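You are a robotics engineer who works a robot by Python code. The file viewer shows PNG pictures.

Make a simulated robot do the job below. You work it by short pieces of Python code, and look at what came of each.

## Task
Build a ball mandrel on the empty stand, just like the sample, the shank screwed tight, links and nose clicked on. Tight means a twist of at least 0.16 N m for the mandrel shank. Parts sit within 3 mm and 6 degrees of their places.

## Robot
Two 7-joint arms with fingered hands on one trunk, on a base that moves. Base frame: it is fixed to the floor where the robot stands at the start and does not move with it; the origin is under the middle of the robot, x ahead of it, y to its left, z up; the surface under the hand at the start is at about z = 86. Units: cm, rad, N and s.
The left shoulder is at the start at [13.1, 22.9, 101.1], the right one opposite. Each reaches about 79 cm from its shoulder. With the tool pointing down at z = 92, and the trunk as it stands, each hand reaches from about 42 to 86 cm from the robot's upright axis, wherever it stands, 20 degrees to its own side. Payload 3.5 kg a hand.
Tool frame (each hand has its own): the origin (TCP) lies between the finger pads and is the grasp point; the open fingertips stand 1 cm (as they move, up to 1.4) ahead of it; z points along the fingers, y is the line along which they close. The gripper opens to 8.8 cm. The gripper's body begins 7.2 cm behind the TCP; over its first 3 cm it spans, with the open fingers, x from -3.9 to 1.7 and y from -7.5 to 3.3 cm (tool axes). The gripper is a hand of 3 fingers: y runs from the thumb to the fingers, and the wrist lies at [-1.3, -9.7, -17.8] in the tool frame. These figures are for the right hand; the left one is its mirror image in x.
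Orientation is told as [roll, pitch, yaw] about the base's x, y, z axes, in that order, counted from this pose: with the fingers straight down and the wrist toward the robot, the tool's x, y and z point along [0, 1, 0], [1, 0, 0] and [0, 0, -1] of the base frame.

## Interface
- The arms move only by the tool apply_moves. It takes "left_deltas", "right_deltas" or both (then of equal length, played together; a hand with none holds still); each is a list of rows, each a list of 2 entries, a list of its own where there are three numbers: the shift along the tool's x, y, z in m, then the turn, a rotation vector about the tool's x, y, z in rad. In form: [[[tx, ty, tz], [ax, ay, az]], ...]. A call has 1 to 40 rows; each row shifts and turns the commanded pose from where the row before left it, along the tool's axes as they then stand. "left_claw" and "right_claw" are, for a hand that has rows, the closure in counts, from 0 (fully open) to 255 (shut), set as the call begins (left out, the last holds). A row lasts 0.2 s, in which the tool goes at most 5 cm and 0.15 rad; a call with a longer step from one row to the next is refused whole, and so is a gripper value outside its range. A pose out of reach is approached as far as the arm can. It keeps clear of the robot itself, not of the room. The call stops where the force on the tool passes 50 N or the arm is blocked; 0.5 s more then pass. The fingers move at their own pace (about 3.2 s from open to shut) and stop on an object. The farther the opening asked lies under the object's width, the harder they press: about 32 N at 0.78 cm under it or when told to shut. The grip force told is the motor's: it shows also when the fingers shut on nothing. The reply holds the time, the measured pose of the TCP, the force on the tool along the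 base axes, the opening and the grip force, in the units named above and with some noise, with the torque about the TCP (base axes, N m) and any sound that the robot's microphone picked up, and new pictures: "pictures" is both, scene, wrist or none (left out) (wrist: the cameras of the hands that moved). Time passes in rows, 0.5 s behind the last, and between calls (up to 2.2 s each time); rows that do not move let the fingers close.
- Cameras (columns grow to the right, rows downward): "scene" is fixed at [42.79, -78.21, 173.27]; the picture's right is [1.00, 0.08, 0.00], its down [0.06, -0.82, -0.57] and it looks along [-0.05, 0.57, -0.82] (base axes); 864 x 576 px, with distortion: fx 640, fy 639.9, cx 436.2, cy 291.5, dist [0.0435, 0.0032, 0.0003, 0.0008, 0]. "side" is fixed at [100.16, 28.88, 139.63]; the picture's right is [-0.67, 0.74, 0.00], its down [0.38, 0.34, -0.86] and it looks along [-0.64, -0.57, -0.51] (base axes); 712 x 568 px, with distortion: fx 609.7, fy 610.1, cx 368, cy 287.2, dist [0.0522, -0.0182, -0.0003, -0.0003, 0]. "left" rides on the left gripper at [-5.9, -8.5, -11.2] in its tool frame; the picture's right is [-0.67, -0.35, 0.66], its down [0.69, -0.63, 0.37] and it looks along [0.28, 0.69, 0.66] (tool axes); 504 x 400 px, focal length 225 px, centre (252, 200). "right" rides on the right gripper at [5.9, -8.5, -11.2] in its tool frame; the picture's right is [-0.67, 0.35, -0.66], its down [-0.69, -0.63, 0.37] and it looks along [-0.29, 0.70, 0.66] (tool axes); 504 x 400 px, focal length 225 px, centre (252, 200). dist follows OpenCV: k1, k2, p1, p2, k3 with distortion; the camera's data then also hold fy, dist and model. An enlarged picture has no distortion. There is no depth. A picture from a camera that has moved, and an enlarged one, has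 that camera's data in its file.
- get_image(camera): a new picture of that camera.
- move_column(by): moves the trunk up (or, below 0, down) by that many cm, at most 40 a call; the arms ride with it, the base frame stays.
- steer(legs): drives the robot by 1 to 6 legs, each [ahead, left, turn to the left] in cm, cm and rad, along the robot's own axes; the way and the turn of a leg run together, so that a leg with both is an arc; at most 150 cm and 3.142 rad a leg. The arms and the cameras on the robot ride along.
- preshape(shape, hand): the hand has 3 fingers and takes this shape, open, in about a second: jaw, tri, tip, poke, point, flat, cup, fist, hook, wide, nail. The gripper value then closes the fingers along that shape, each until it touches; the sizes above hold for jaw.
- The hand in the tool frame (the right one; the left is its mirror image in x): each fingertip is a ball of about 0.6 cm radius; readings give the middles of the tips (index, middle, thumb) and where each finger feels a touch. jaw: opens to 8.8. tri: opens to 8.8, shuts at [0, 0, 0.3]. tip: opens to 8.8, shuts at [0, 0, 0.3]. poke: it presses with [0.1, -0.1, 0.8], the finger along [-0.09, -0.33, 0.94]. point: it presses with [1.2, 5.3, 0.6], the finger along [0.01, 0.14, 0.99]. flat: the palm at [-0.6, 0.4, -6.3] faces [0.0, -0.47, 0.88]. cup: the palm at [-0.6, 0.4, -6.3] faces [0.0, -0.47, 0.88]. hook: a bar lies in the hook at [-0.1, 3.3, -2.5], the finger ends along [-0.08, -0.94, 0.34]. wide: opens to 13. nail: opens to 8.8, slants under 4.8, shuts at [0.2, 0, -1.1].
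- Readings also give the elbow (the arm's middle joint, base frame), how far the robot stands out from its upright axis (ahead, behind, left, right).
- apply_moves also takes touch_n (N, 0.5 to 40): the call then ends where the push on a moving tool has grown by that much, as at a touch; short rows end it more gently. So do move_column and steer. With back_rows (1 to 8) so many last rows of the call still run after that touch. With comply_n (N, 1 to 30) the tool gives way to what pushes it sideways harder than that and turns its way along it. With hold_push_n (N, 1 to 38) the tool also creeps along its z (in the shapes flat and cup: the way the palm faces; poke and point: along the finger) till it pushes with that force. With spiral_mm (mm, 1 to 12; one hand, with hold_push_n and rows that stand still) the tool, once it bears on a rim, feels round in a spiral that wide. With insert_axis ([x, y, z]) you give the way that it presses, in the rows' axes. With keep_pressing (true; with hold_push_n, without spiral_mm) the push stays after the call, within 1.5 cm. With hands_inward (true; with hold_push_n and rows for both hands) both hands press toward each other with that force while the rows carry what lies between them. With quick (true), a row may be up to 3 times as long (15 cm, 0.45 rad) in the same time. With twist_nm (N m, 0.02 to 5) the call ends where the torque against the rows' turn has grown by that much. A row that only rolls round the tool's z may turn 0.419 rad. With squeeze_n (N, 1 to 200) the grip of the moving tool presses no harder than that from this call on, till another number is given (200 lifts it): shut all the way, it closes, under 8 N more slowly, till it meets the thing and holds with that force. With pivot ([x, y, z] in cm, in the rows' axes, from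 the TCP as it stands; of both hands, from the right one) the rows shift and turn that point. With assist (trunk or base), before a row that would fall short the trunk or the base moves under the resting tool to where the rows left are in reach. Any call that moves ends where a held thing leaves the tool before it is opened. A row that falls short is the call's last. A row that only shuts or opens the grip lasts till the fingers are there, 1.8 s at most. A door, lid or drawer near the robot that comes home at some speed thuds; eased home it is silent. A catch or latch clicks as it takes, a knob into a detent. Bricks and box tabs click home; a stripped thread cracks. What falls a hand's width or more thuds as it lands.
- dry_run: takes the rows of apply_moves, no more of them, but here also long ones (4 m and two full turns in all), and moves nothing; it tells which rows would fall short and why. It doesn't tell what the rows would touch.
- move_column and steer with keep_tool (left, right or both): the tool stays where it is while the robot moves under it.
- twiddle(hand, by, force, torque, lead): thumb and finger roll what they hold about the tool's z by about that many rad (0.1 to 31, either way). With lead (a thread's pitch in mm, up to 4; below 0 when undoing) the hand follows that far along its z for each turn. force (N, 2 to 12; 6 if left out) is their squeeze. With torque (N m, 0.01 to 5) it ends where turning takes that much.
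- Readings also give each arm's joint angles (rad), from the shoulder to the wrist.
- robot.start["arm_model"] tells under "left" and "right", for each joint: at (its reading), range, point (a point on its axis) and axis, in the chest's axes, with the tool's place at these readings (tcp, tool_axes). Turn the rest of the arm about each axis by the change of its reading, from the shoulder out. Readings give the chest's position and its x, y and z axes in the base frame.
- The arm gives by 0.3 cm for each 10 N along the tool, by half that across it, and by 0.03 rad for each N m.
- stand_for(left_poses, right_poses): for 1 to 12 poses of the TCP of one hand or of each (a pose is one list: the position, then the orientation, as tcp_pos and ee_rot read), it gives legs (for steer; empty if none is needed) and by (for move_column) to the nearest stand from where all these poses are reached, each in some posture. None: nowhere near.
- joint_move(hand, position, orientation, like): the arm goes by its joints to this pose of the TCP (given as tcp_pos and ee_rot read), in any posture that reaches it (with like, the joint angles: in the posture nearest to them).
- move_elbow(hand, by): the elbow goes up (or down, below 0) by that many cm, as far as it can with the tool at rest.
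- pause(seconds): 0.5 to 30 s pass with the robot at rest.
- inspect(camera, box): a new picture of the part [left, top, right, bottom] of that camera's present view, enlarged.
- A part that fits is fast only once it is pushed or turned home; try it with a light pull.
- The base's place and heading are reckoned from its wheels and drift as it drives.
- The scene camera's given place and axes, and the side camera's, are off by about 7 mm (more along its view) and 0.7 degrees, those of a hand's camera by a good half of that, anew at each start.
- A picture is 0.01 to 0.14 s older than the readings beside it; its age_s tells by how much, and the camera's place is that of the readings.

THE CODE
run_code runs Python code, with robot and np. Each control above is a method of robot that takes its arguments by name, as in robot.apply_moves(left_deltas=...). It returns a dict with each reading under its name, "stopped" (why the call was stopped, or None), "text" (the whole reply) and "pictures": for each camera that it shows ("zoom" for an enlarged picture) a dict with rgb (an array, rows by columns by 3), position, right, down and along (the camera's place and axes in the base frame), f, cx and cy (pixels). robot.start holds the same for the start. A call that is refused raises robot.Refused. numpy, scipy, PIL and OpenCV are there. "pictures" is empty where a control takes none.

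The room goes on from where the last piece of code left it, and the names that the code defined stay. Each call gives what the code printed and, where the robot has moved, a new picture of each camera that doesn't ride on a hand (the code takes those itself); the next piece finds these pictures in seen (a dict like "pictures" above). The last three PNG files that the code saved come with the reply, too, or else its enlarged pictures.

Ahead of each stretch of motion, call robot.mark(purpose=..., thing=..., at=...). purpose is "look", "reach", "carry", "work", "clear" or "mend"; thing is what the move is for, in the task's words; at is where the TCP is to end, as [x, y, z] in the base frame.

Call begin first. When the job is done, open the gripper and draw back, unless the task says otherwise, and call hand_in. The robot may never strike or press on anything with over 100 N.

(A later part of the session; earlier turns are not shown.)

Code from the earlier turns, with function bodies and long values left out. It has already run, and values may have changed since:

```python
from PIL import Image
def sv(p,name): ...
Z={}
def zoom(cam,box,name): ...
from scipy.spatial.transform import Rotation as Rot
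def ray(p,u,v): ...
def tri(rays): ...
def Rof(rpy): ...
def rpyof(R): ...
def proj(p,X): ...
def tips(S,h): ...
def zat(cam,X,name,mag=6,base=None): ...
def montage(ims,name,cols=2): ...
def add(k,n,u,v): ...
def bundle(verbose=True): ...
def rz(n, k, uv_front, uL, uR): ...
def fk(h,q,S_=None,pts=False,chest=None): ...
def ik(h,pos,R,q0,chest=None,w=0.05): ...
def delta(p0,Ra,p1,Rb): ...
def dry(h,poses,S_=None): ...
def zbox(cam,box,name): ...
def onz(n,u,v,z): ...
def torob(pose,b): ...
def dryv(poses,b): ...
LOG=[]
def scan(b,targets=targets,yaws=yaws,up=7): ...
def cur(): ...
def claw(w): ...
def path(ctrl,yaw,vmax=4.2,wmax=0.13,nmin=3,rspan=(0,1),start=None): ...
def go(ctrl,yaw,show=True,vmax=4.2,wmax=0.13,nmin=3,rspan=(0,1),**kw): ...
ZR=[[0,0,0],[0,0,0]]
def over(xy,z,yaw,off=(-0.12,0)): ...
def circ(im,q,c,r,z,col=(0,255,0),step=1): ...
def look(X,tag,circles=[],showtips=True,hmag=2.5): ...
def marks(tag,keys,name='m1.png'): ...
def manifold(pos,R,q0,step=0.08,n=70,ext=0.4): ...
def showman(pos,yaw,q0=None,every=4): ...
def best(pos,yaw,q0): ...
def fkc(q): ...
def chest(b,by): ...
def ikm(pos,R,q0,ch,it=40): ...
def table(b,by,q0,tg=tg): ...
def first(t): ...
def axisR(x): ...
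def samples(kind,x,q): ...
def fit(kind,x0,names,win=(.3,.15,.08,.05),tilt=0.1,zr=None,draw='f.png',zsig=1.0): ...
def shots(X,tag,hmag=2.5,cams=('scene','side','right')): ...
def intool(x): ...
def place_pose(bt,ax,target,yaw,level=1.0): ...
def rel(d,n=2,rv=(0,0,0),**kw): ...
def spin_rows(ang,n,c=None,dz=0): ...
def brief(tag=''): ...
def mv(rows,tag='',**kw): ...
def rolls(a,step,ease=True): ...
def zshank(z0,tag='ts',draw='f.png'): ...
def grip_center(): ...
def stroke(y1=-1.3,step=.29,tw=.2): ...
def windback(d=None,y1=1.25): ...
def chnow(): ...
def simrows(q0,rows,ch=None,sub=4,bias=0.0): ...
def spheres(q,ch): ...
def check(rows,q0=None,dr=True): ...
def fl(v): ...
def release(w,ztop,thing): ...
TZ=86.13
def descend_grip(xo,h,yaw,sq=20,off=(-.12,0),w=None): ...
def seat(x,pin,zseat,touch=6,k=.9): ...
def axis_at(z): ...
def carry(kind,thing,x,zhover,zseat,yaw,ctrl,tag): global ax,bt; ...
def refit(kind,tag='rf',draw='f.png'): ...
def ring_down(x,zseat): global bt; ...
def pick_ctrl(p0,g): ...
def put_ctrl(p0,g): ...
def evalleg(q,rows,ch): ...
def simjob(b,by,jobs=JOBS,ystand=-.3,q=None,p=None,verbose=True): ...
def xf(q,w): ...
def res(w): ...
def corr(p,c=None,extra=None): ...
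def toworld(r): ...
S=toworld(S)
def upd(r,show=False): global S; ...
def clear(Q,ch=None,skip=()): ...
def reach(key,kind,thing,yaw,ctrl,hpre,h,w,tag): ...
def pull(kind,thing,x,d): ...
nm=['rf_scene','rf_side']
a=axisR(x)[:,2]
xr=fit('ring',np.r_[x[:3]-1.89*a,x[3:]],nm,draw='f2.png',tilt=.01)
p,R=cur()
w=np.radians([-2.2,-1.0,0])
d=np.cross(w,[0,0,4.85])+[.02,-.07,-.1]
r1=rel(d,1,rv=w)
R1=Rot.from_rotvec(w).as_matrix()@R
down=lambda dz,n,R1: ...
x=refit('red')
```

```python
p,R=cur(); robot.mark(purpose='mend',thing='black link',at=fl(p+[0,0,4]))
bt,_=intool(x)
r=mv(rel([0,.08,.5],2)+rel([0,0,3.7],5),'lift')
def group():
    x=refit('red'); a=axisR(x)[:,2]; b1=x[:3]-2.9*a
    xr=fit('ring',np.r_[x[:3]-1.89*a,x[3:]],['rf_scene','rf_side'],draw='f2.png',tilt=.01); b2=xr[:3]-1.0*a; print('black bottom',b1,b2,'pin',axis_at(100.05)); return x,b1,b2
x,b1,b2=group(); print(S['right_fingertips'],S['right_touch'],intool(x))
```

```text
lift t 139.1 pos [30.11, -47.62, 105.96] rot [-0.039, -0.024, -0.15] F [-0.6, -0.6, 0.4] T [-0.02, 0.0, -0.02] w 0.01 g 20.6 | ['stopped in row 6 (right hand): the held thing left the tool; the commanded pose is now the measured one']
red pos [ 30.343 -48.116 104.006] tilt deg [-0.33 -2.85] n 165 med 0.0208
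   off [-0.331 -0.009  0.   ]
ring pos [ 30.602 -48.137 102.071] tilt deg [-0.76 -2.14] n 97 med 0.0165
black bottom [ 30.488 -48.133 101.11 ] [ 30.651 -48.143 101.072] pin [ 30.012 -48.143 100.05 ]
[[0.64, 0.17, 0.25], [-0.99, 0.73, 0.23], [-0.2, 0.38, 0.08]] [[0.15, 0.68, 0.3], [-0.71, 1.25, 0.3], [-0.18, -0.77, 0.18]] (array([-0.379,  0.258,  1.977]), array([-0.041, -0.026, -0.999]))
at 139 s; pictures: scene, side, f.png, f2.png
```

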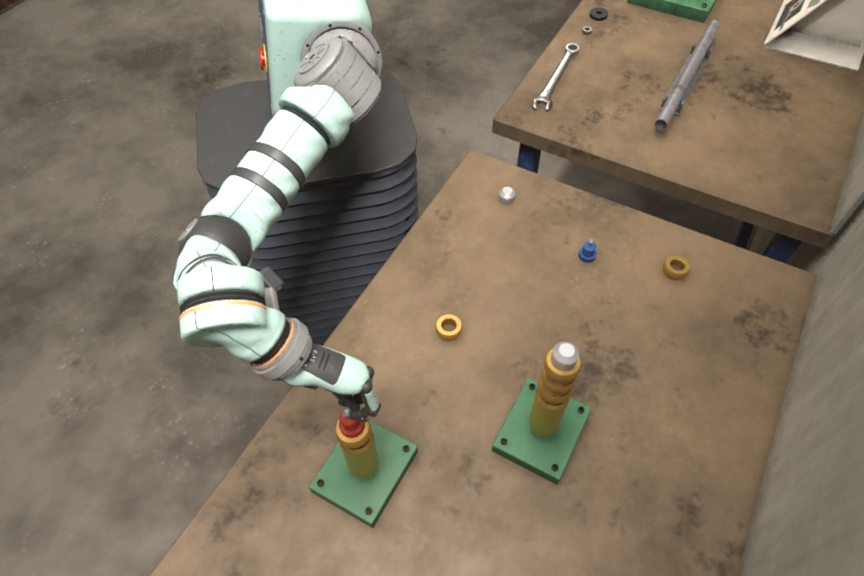

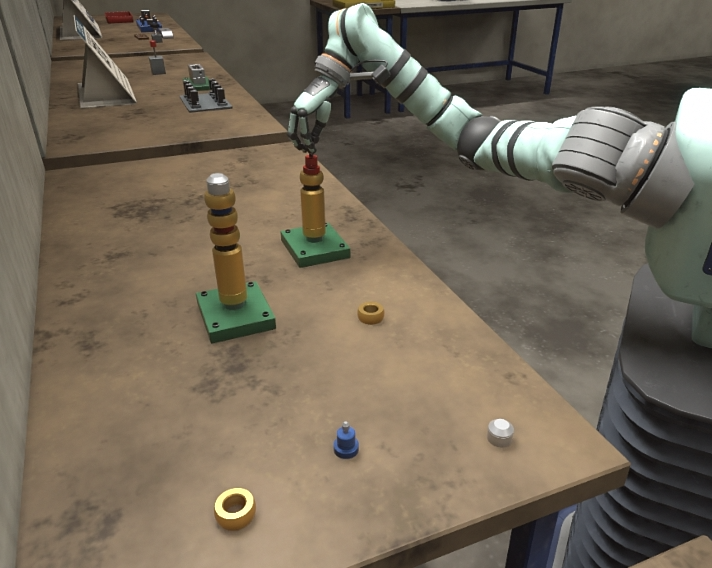

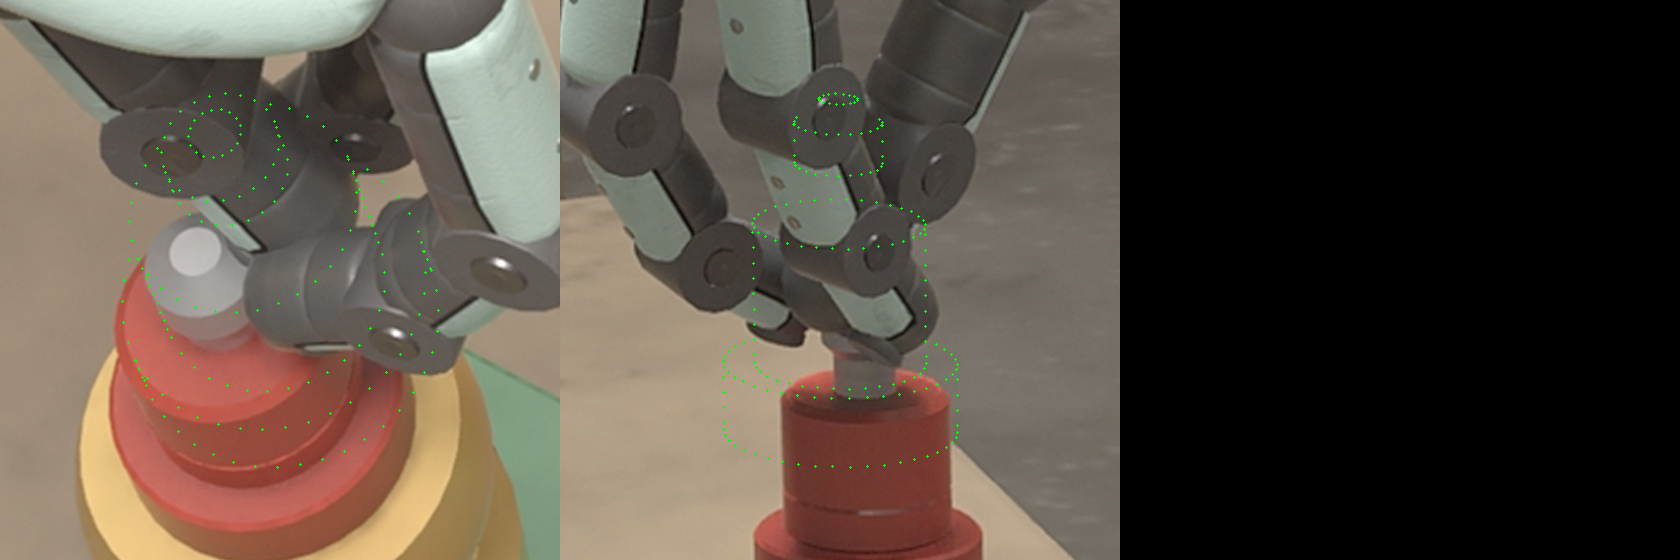

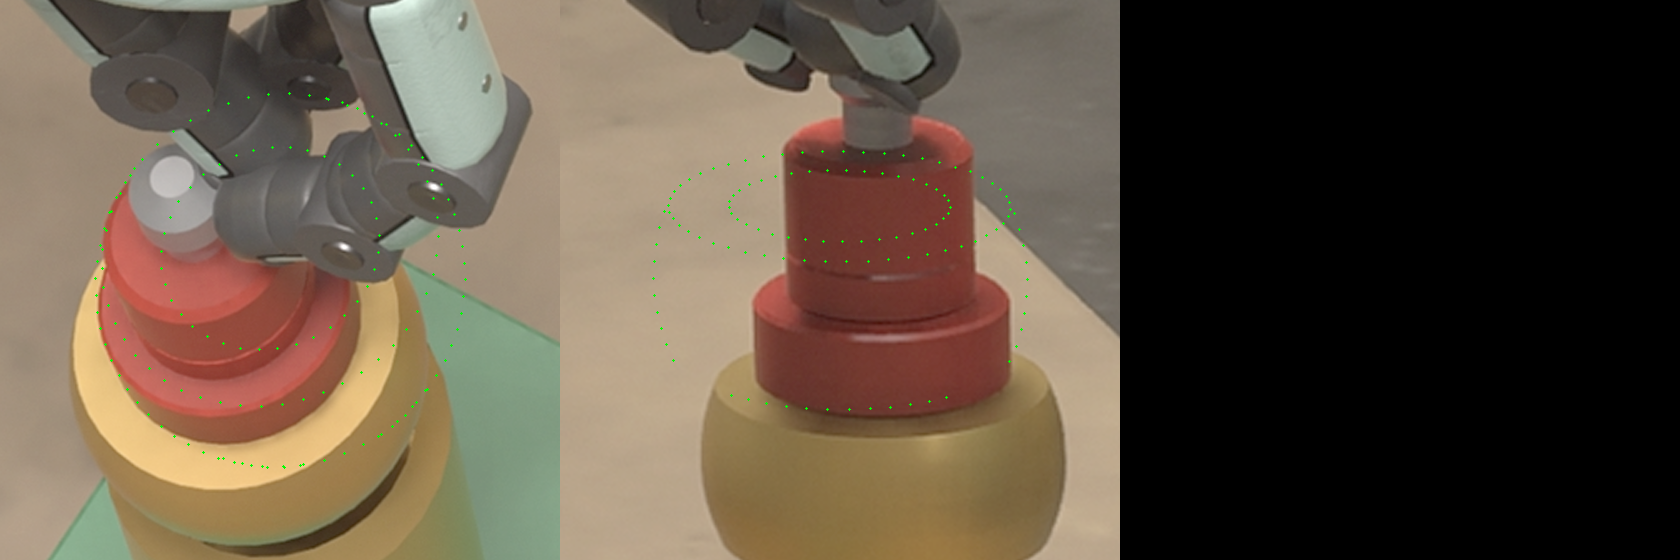

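```python
nm=shots(axis_at(103),'pq',2.5); x=fit('red',axis_at(101.52),nm[:2]); xr=fit('ring',axis_at(99.62),nm[:2],draw=None)
look(axis_at(104),'pq2'); print(tips(S,'right')); print(LOG[-1]); print(LOG[-2])
```

```text
red pos [ 29.927 -48.136 101.6  ] tilt deg [ 0.11 -2.41] n 291 med 0.0117
ring pos [ 29.994 -48.188  99.717] tilt deg [-0.34 -2.85] n 209 med 0.0102
[[ 30.379 -47.024 105.689]
 [ 30.687 -48.717 105.786]
 [ 30.457 -47.878 105.897]]
clock: 139.1
left_tcp_pos: [57.26, 29.41, 133.67]
left_ee_rot: [0.0, 0.002, 0.299]
left_contact_force: [-0.2, 0.3, -0.3]
left_ft_torque: [0.02, 0.0, -0.01]
left_grip_width: 8.76
left_finger_force: 0.1
left_shape: jaw
left_fingertips: [[-0.44, 4.91, 0.21], [0.92, 5.0, 0.29], [0.0, -4.96, 0.12]]
left_joint angles: [2.616, 0.546, -1.475, 1.073, 2.499, -2.018, 1.765]
left_elbow: [30.31, 47.72, 139.68]
right_tcp_pos: [30.33, -47.46, 105.96]
right_ee_rot: [-0.039, -0.024, -0.151]
right_contact_force: [-0.6, -0.6, 0.4]
right_ft_torque: [-0.02, 0.0, -0.02]
right_grip_width: 0.01
right_finger_force: 20.6
right_shape: jaw
right_fingertips: [[0.64, 0.17, 0.25], [-0.99, 0.73, 0.23], [-0.2, 0.38, 0.08]]
right_joint angles: [-0.843, 0.81, 1.798, 1.475, 2.25, -2.136, 0.117]
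right_elbow: [8.62, -26.05, 106.64]
right joints allow a turn about the tool's z of: [2.094, -0.698]
trunk travel left (down, up): [-21.2, 24.2]
robot x, y, heading: [11.11, 21.16, 0.296]
stands out: [52.8, 25.5, 28.8, 74.9]
chest position: [12.94, 21.79, 113.48]
chest axes: [[0.9444, 0.2894, -0.1562], [-0.2927, 0.9562, 0.0023], [0.15, 0.0435, 0.9877]]
stopped in row 6 (right hand): the held thing left the tool; the commanded pose is now the measured one
clock: 137.1
left_tcp_pos: [57.19, 29.62, 133.63]
left_ee_rot: [-0.002, 0.002, 0.299]
left_contact_force: [-0.7, 0.3, 0.7]
left_ft_torque: [-0.03, -0.02, -0.02]
left_grip_width: 8.76
left_finger_force: 0.1
left_shape: jaw
left_fingertips: [[-0.44, 4.91, 0.21], [0.92, 5.0, 0.29], [0.0, -4.96, 0.12]]
left_joint angles: [2.616, 0.543, -1.475, 1.068, 2.499, -2.018, 1.763]
left_elbow: [30.05, 47.56, 140.06]
right_tcp_pos: [30.25, -47.66, 103.48]
right_ee_rot: [-0.042, -0.023, -0.151]
right_contact_force: [0.5, 2.4, 4.3]
right_ft_torque: [0.02, -0.01, 0.0]
right_grip_width: 1.28
right_finger_force: 20.2
right_shape: jaw
right_fingertips: [[0.42, 0.89, 0.28], [-0.98, 1.47, 0.45], [-0.02, -1.15, 0.25]]
right_touch: [[0.15, 0.68, 0.3], [-0.71, 1.25, 0.3], [-0.18, -0.77, 0.18]]
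right_joint angles: [-0.768, 0.775, 1.777, 1.485, 2.192, -2.145, 0.082]
right_elbow: [9.43, -26.09, 104.37]
right joints allow a turn about the tool's z of: [2.094, -0.698]
trunk travel left (down, up): [-21.2, 24.2]
robot x, y, heading: [11.11, 21.17, 0.296]
stands out: [52.8, 25.5, 29.0, 75.2]
chest position: [12.99, 21.93, 113.41]
chest axes: [[0.9444, 0.2893, -0.1563], [-0.2928, 0.9562, 0.0008], [0.1497, 0.045, 0.9877]]
stopped in row 5 (right hand): the force on the tool changed by as much as was asked; the commanded pose now lies on the row's line, as far along as the tool got
at 139 s; pictures: f.png, v1.png, v2.png
```

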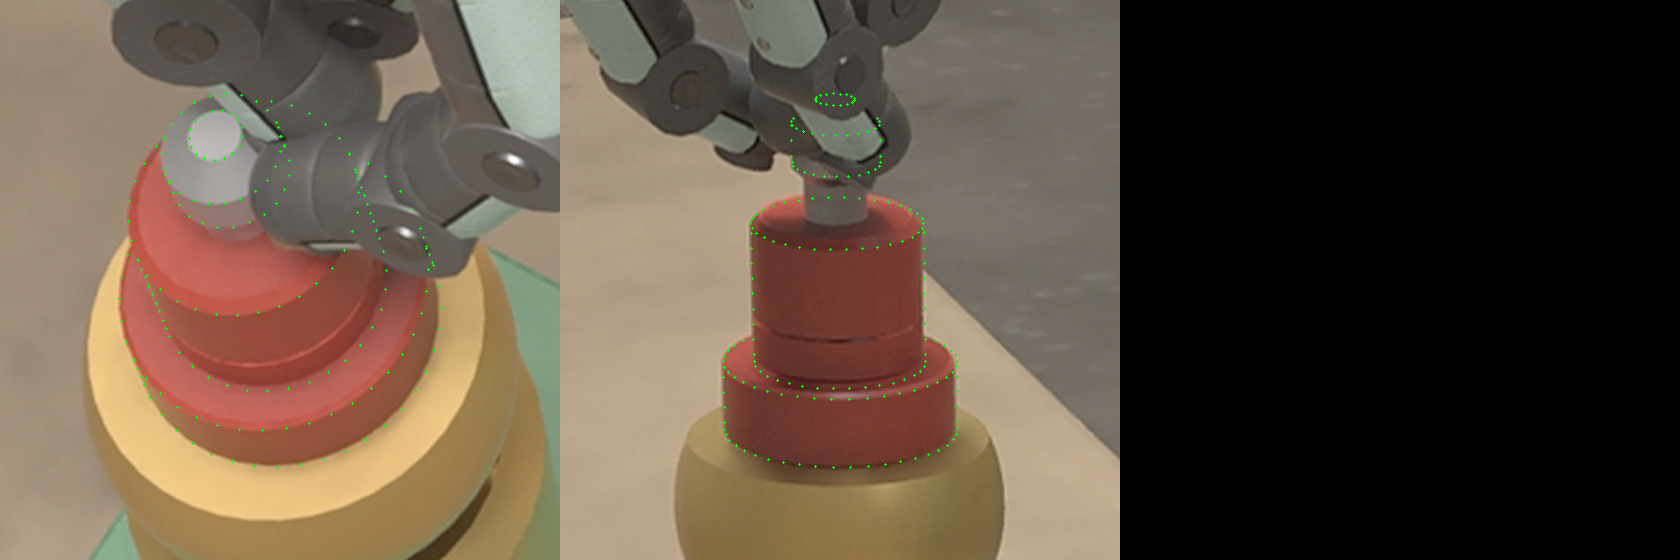

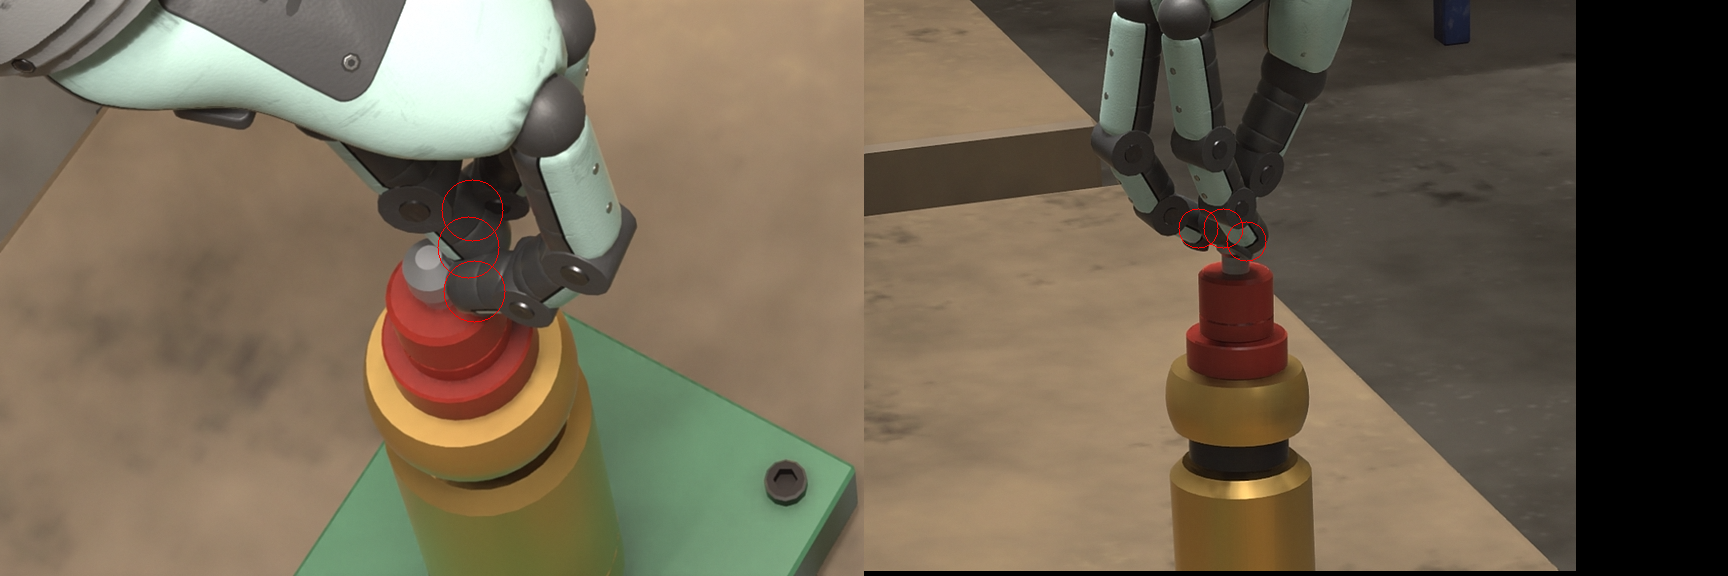

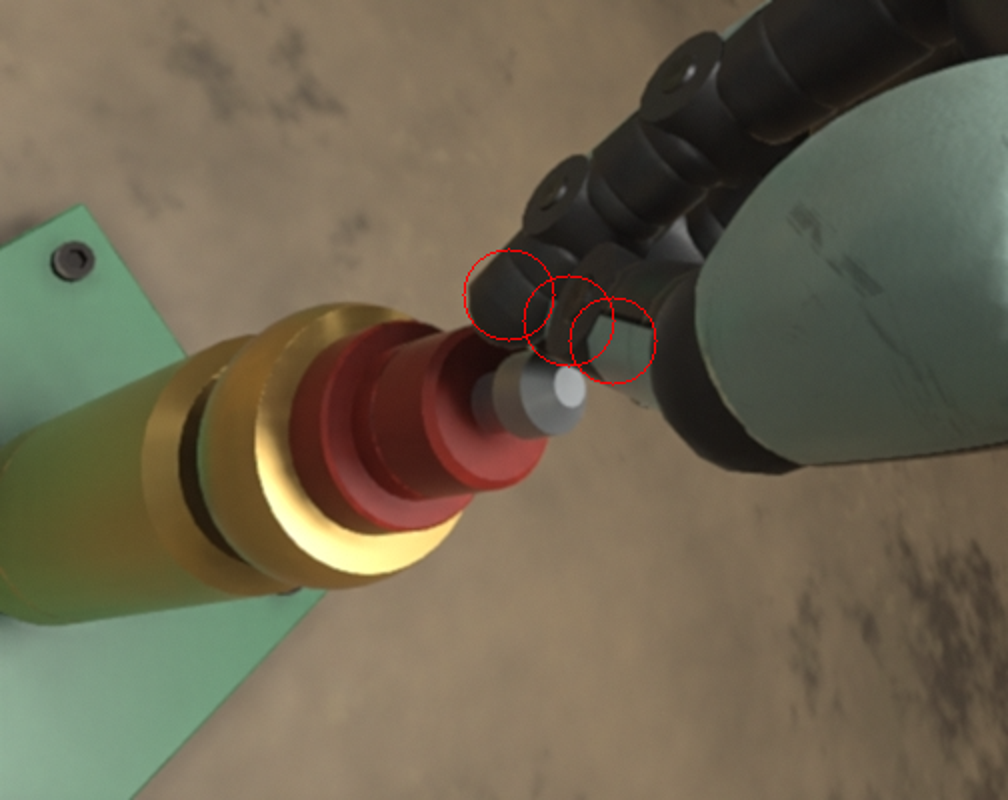

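```python
yw=-.15; g=over(axis_at(103.4),103.55,yw,(-.1,0))
robot.mark(purpose='mend',thing='black link',at=fl(g))
p,R=cur(); mv(path([p+[.15,0,1.3]],yw,nmin=2),'up')
mv([ZR]+path([g+[0,0,2],g],yw,vmax=1.4),'down',right_claw=claw(3.8))
nm=shots(axis_at(103),'pr',3); x=fit('red',axis_at(101.52),nm[:2]); xh=fit('red',x,nm[2:],tilt=1e-3,zsig=1e-3,draw='f2.png'); print(intool(x),intool(xh))
```

```text
up t 140.1 pos [30.27, -47.66, 107.35] rot [-0.003, 0.003, -0.151] F [-0.6, 0.1, -0.2] T [-0.04, -0.01, -0.02] w 0.01 g 19.7 | []
down t 142.4 pos [30.15, -48.07, 103.41] rot [-0.002, -0.003, -0.151] F [0.3, 0.6, 0.8] T [0.0, 0.03, -0.02] w 3.79 g 0.1 | []
red pos [ 30.025 -48.117 101.601] tilt deg [0.   0.34] n 320 med 0.0115
red pos [ 29.931 -48.238 101.601] tilt deg [-0.05  0.29] n 134 med 0.0089
(array([-0.062, -0.122,  1.809]), array([-0.001,  0.009, -1.   ])) (array([-0.195, -0.197,  1.809]), array([-0.   ,  0.008, -1.   ]))
at 142 s; pictures: scene, side, f.png, f2.png
```

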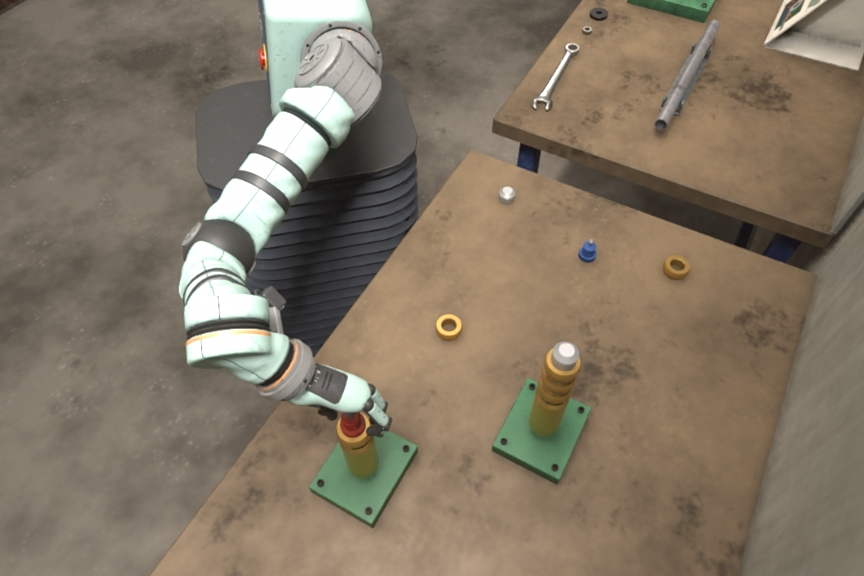

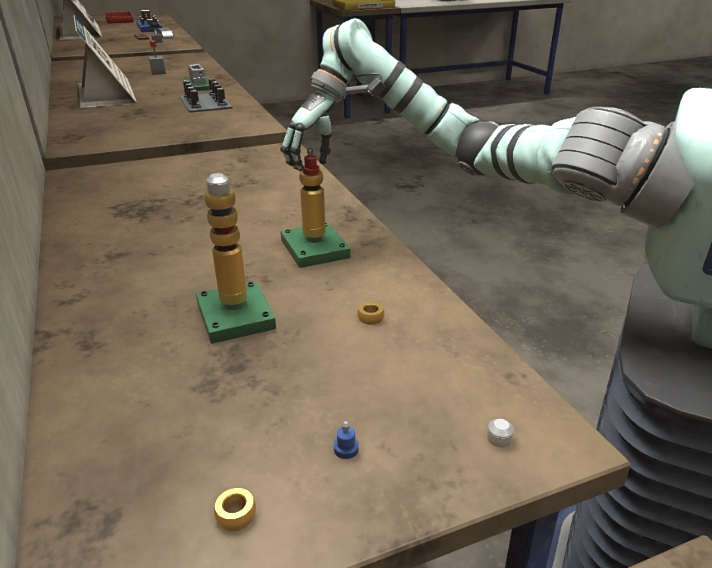

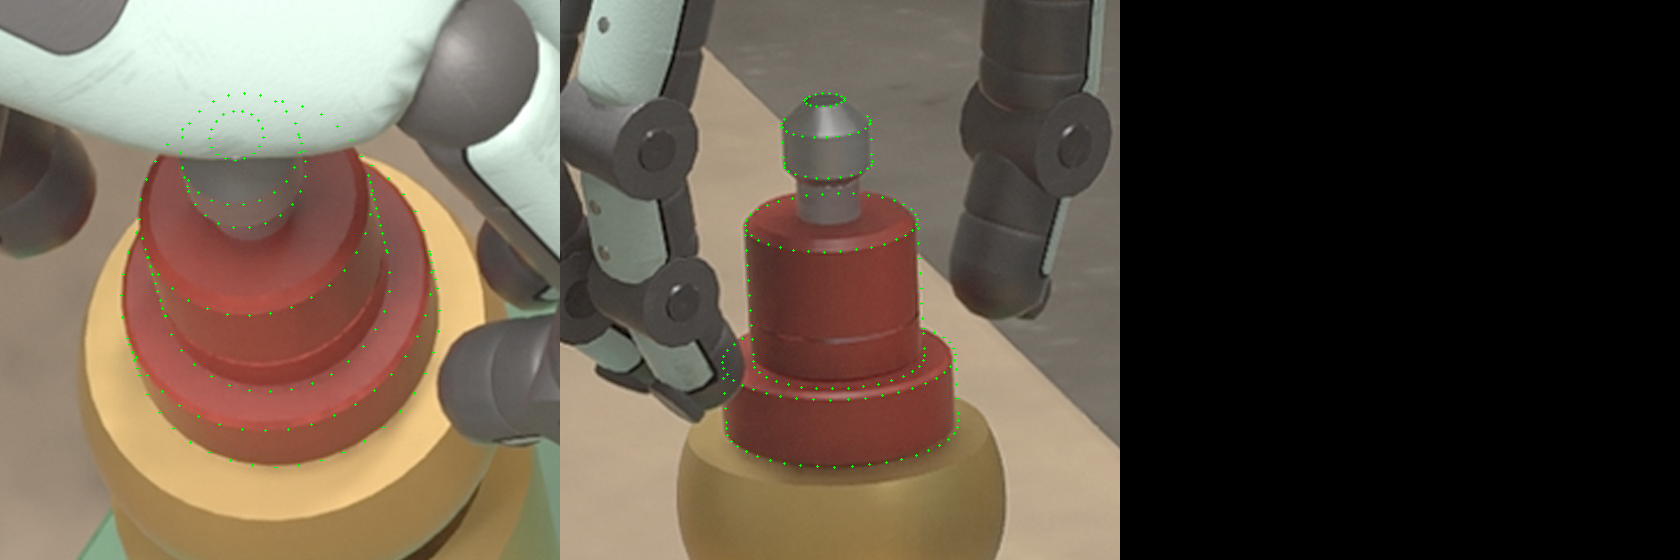

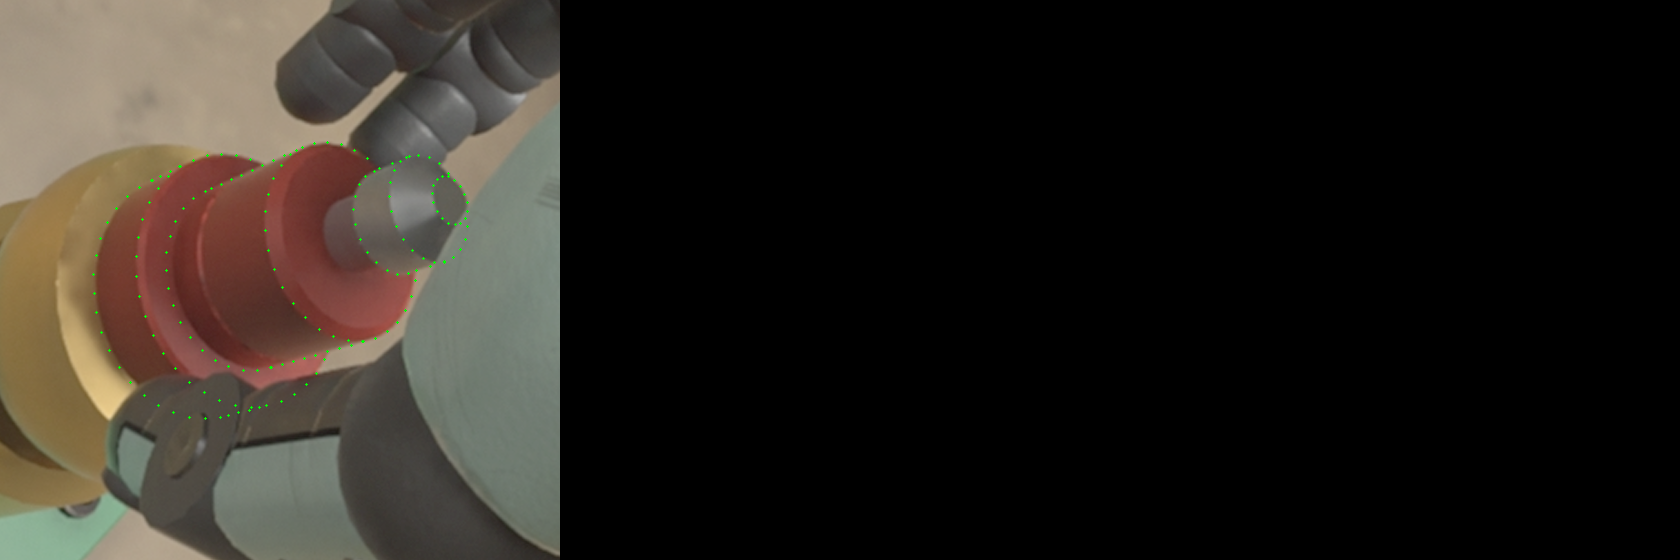

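```python
mv([[[0,-.001,-.0012],[0,0,0]]]+[ZR]*6,'grip',right_claw=255,squeeze_n=20); print(S['right_fingertips'],S.get('right_touch'))
nm=shots(axis_at(103),'pr',3); x=fit('red',axis_at(101.6),nm[:2],draw=None); bt,_=intool(x); print(bt)
r=mv(rel([0,0,-.85],6),'press',touch_n=18)
x=refit('red'); print(S['right_fingertips'],S.get('right_touch'))
```

```text
grip t 144.1 pos [29.84, -48.17, 103.53] rot [-0.001, -0.002, -0.151] F [0.2, 1.2, -0.4] T [0.0, -0.01, 0.04] w 1.46 g 13.8 | ['right_mean force: [0.22, -0.18, 0.1]']
[[0.44, 1.3, 0.31], [-1.0, 1.32, 0.32], [0.01, -1.45, 0.15]] [[0.37, 1.03, 0.34], [-0.76, 0.98, 0.45], [0.06, -1.03, 0.3]]
red pos [ 30.024 -48.113 101.599] tilt deg [-0.55 -0.07] n 294 med 0.0138
[0.086 0.169 1.931]
press t 145.6 pos [29.91, -48.11, 103.32] rot [-0.006, -0.006, -0.152] F [0.2, -8.5, 13.7] T [-0.09, -0.08, -0.07] w 1.42 g 20.0 | ['heard: snap']
red pos [ 30.015 -48.119 101.489] tilt deg [-0.33 -0.08] n 302 med 0.011
   off [-0.003 -0.017  0.   ]
[[0.44, 1.3, 0.31], [-0.89, 1.27, 0.31], [-0.03, -1.32, 0.19]] [[0.4, 0.96, 0.24], [-0.65, 1.11, 0.55], [0.0, -1.01, 0.36]]
at 146 s; pictures: scene, side, f.png
```

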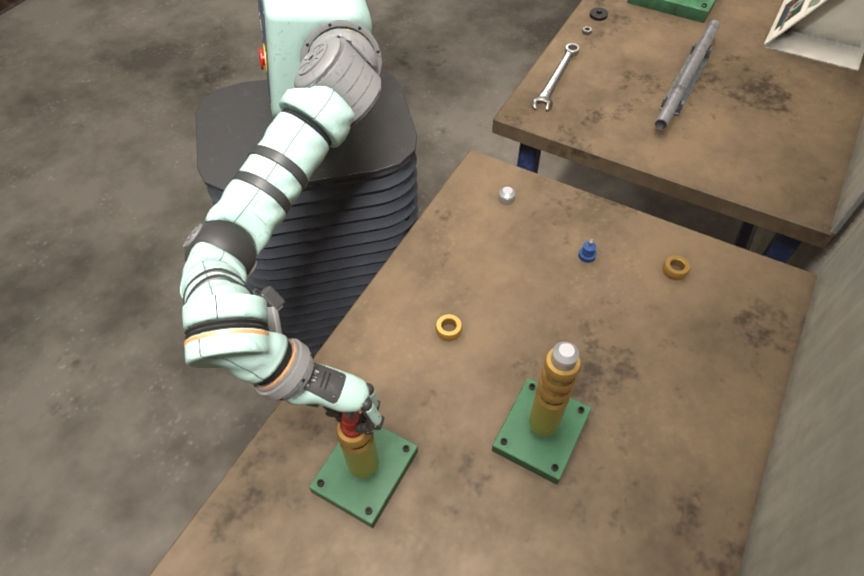

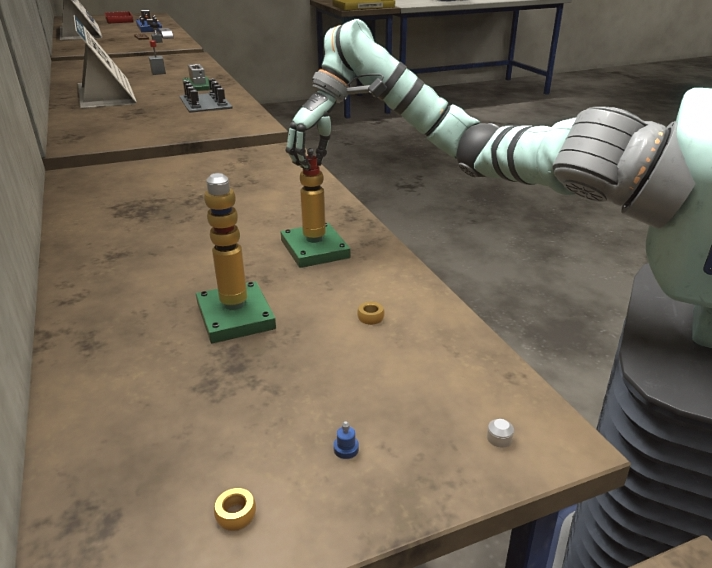

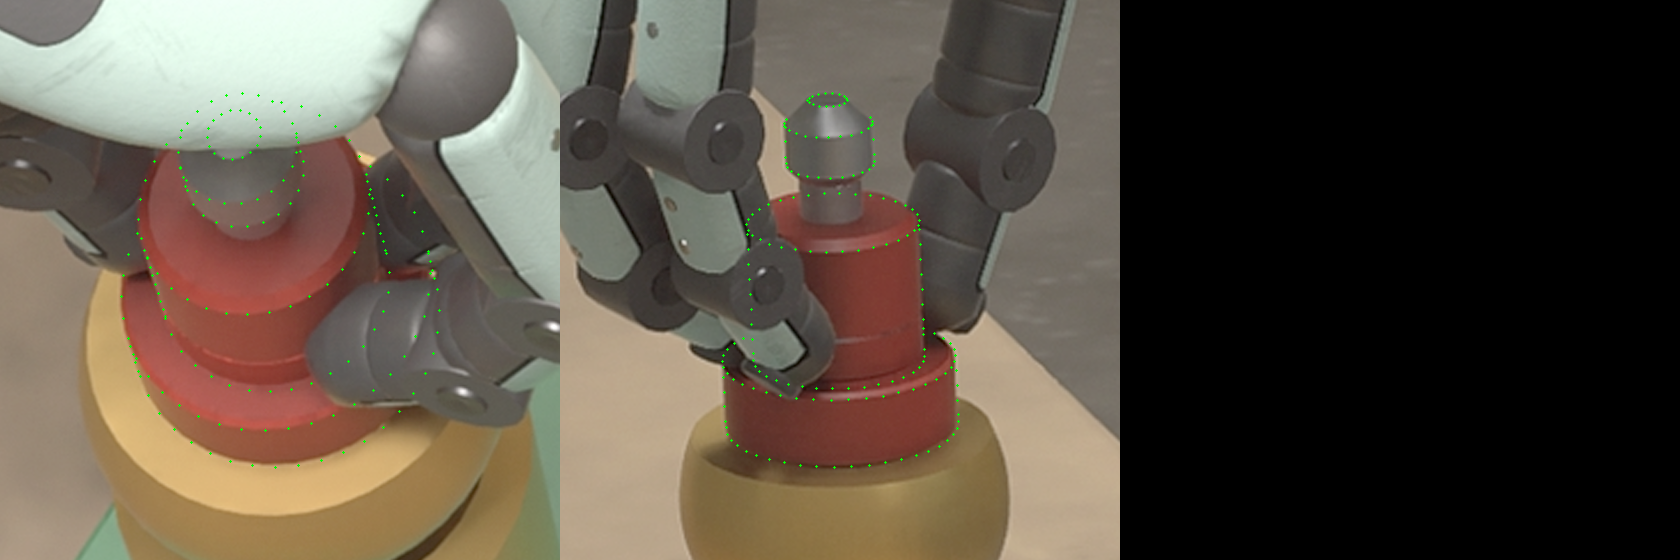

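```python
p,R=cur(); robot.mark(purpose='work',thing='red link',at=fl(p+[0,0,.2]))
r=mv(rel([0,0,.72],3)+rel([0,0,.4],3)+[ZR,ZR],'pull')
nm=shots(axis_at(103),'pl',cams=('scene','side')); x=fit('red',axis_at(101.52),nm); print(S['right_fingertips'],S.get('right_touch'))
```

```text
pull t 147.3 pos [30.0, -48.17, 103.56] rot [0.002, -0.003, -0.149] F [-0.5, -1.0, -9.5] T [-0.01, 0.03, -0.02] w 1.25 g 19.8 | ['right_mean force: [-0.66, -0.7, -8.77]']
red pos [ 30.014 -48.151 101.5  ] tilt deg [-0.47 -0.14] n 296 med 0.0123
[[0.56, 1.27, 0.3], [-1.05, 1.2, 0.4], [0.08, -1.37, 0.2]] [[0.52, 1.05, 0.3], [-0.7, 0.88, 0.44], [0.09, -1.06, 0.32]]
at 147 s; pictures: scene, side, f.png
```

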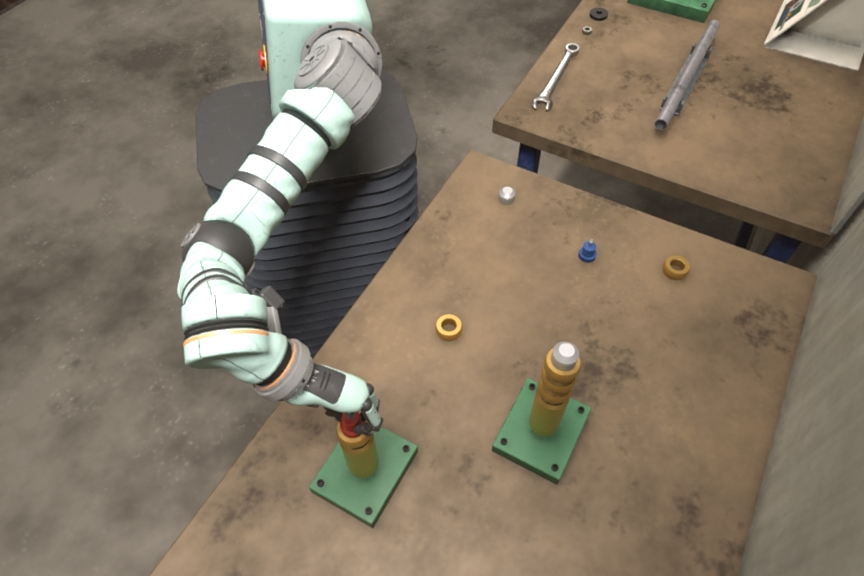

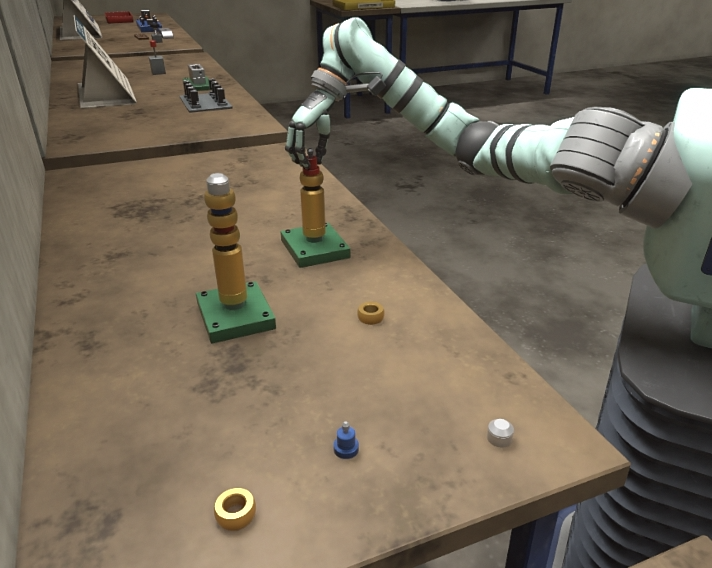

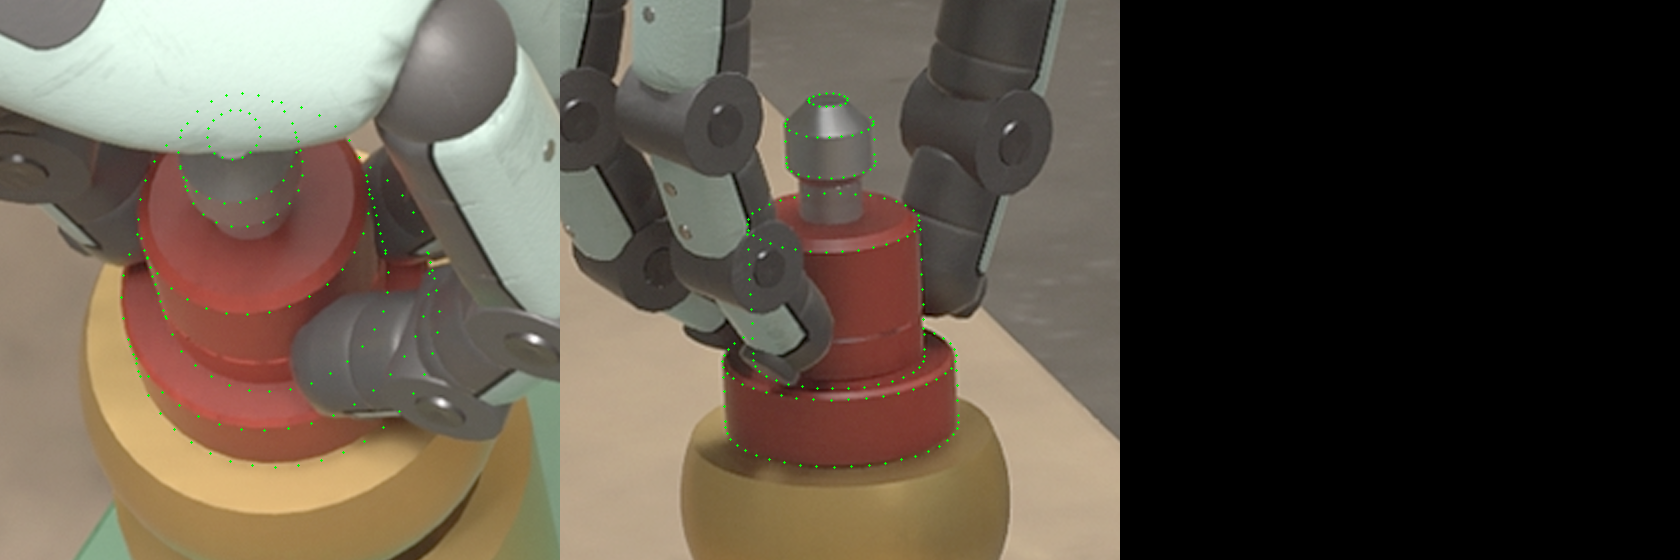

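```python
release(4.2,107.6,'red link')
x,xh=reach('ring2','ring','second ball',-.1,lambda p0,g:[np.array([g[0],g[1],p0[2]+.8]),g],5.0,1.17,5.9,'e1')
g=over(xh,TZ+1.17,-.1); Q=check(path([g],-.1,vmax=1.3))
```

```text
release t 150.2 pos [30.07, -47.93, 107.91] rot [0.0, -0.003, -0.149] F [0.0, -0.4, 0.3] T [-0.04, -0.01, -0.02] w 3.94 g 0.1 | ['heard: pop']
  n 14 q [-0.52  0.24  1.2   2.39  1.66 -1.87  0.38] err 0.00 margin 0.08 end 0.12 dq 0.17 elbow [  8. -14.  90.] {'build': (10.7, 'wrist', 2), 'sample': (18.5, 'wrist', 9), 'table': (6.2, 'elbow', 14)}
reach t 153.1 pos [39.76, -24.67, 91.05] rot [-0.003, 0.004, -0.101] F [0.3, 0.0, 0.6] T [0.0, 0.0, -0.01] w 6.09 g 0.1 | []
[-0.583, 0.351, 1.272, 2.423, 1.794, -1.911, 0.511] [7.2, -16.89, 93.03] {'build': (15.6, 'wrist', 0), 'sample': (15.3, 'fing', 0), 'table': (8.2, 'elbow', 0)}
ring pos [ 40.176 -24.626  86.126] tilt deg [-0.02 -0.06] n 258 med 0.0073
ring pos [ 40.139 -24.497  86.126] tilt deg [-0.02 -0.06] n 138 med 0.0061
in tool [0.1   0.429 4.922] [0.225 0.38  4.922]
  n 5 q [-0.5   0.24  1.21  2.4   1.67 -1.9   0.39] err 0.00 margin 0.09 end 0.12 dq 0.03 elbow [  8. -14.  90.] {'build': (15.6, 'wrist', 0), 'sample': (18.6, 'wrist', 5), 'table': (5.8, 'elbow', 5)}
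   every row is in reach
at 153 s; pictures: scene, side, f2.png
```

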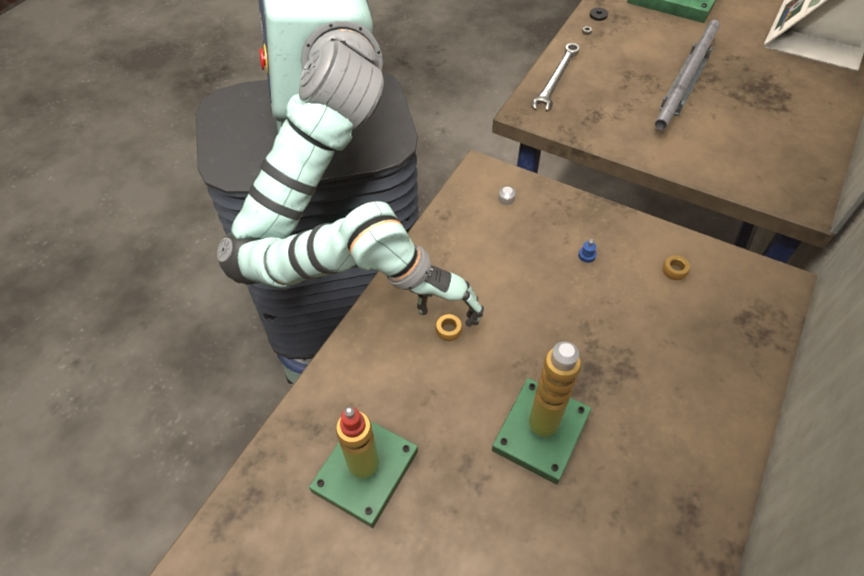

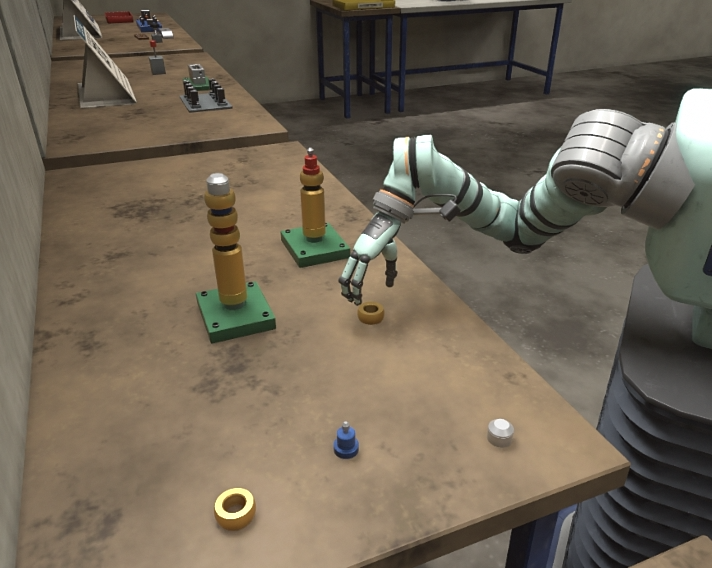

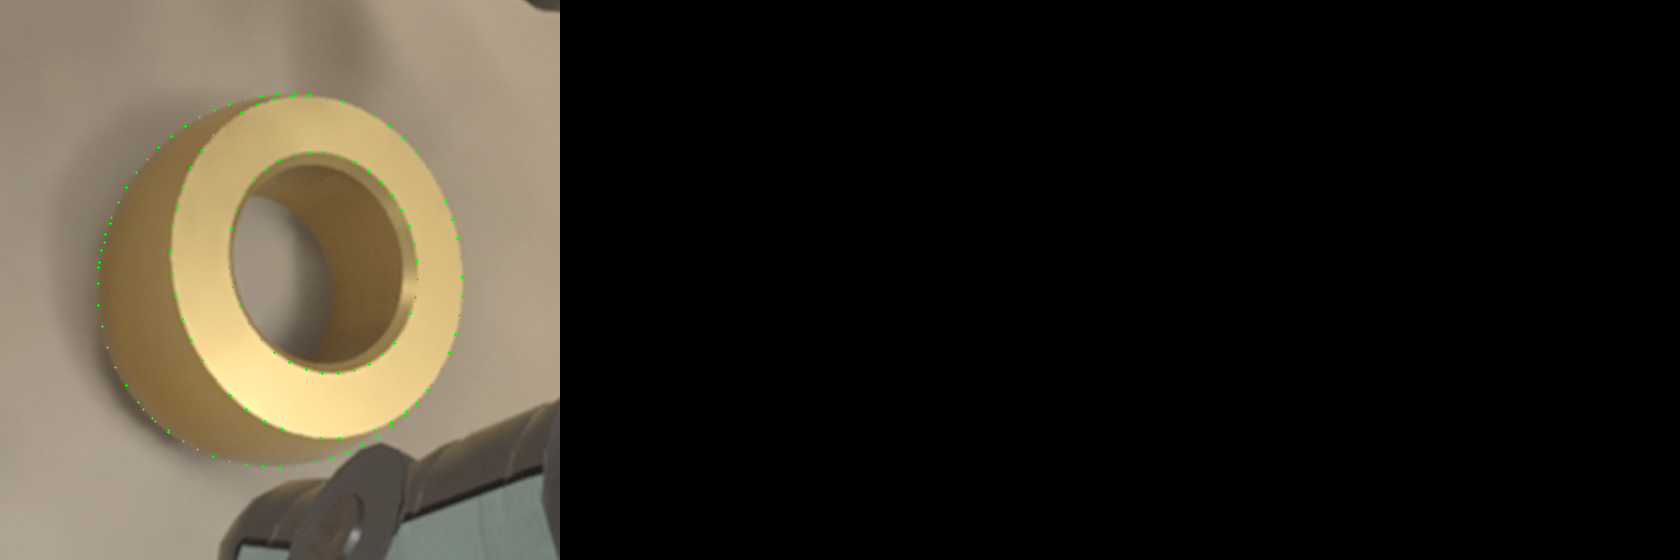

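```python
for i in range(2):
    nm=shots(axis_at(101.5),'pv',cams=('scene','side')); x=fit('red',axis_at(101.55),nm); xr=fit('ring',axis_at(99.67),nm,draw='f2.png')
im=Z['pv_side']['rgb']; Image.fromarray(im[80:480,180:530]).resize((875,1000),Image.BICUBIC).save('a.png')
```

```text
red pos [ 30.009 -48.103 101.599] tilt deg [-0.4   0.06] n 349 med 0.0104
ring pos [ 30.007 -48.104  99.721] tilt deg [-0.52 -0.17] n 227 med 0.0096
red pos [ 30.008 -48.104 101.599] tilt deg [-0.4   0.08] n 348 med 0.0103
ring pos [ 30.008 -48.106  99.722] tilt deg [-0.59 -0.18] n 224 med 0.0093
at 153 s; pictures: f.png, f2.png, a.png
```

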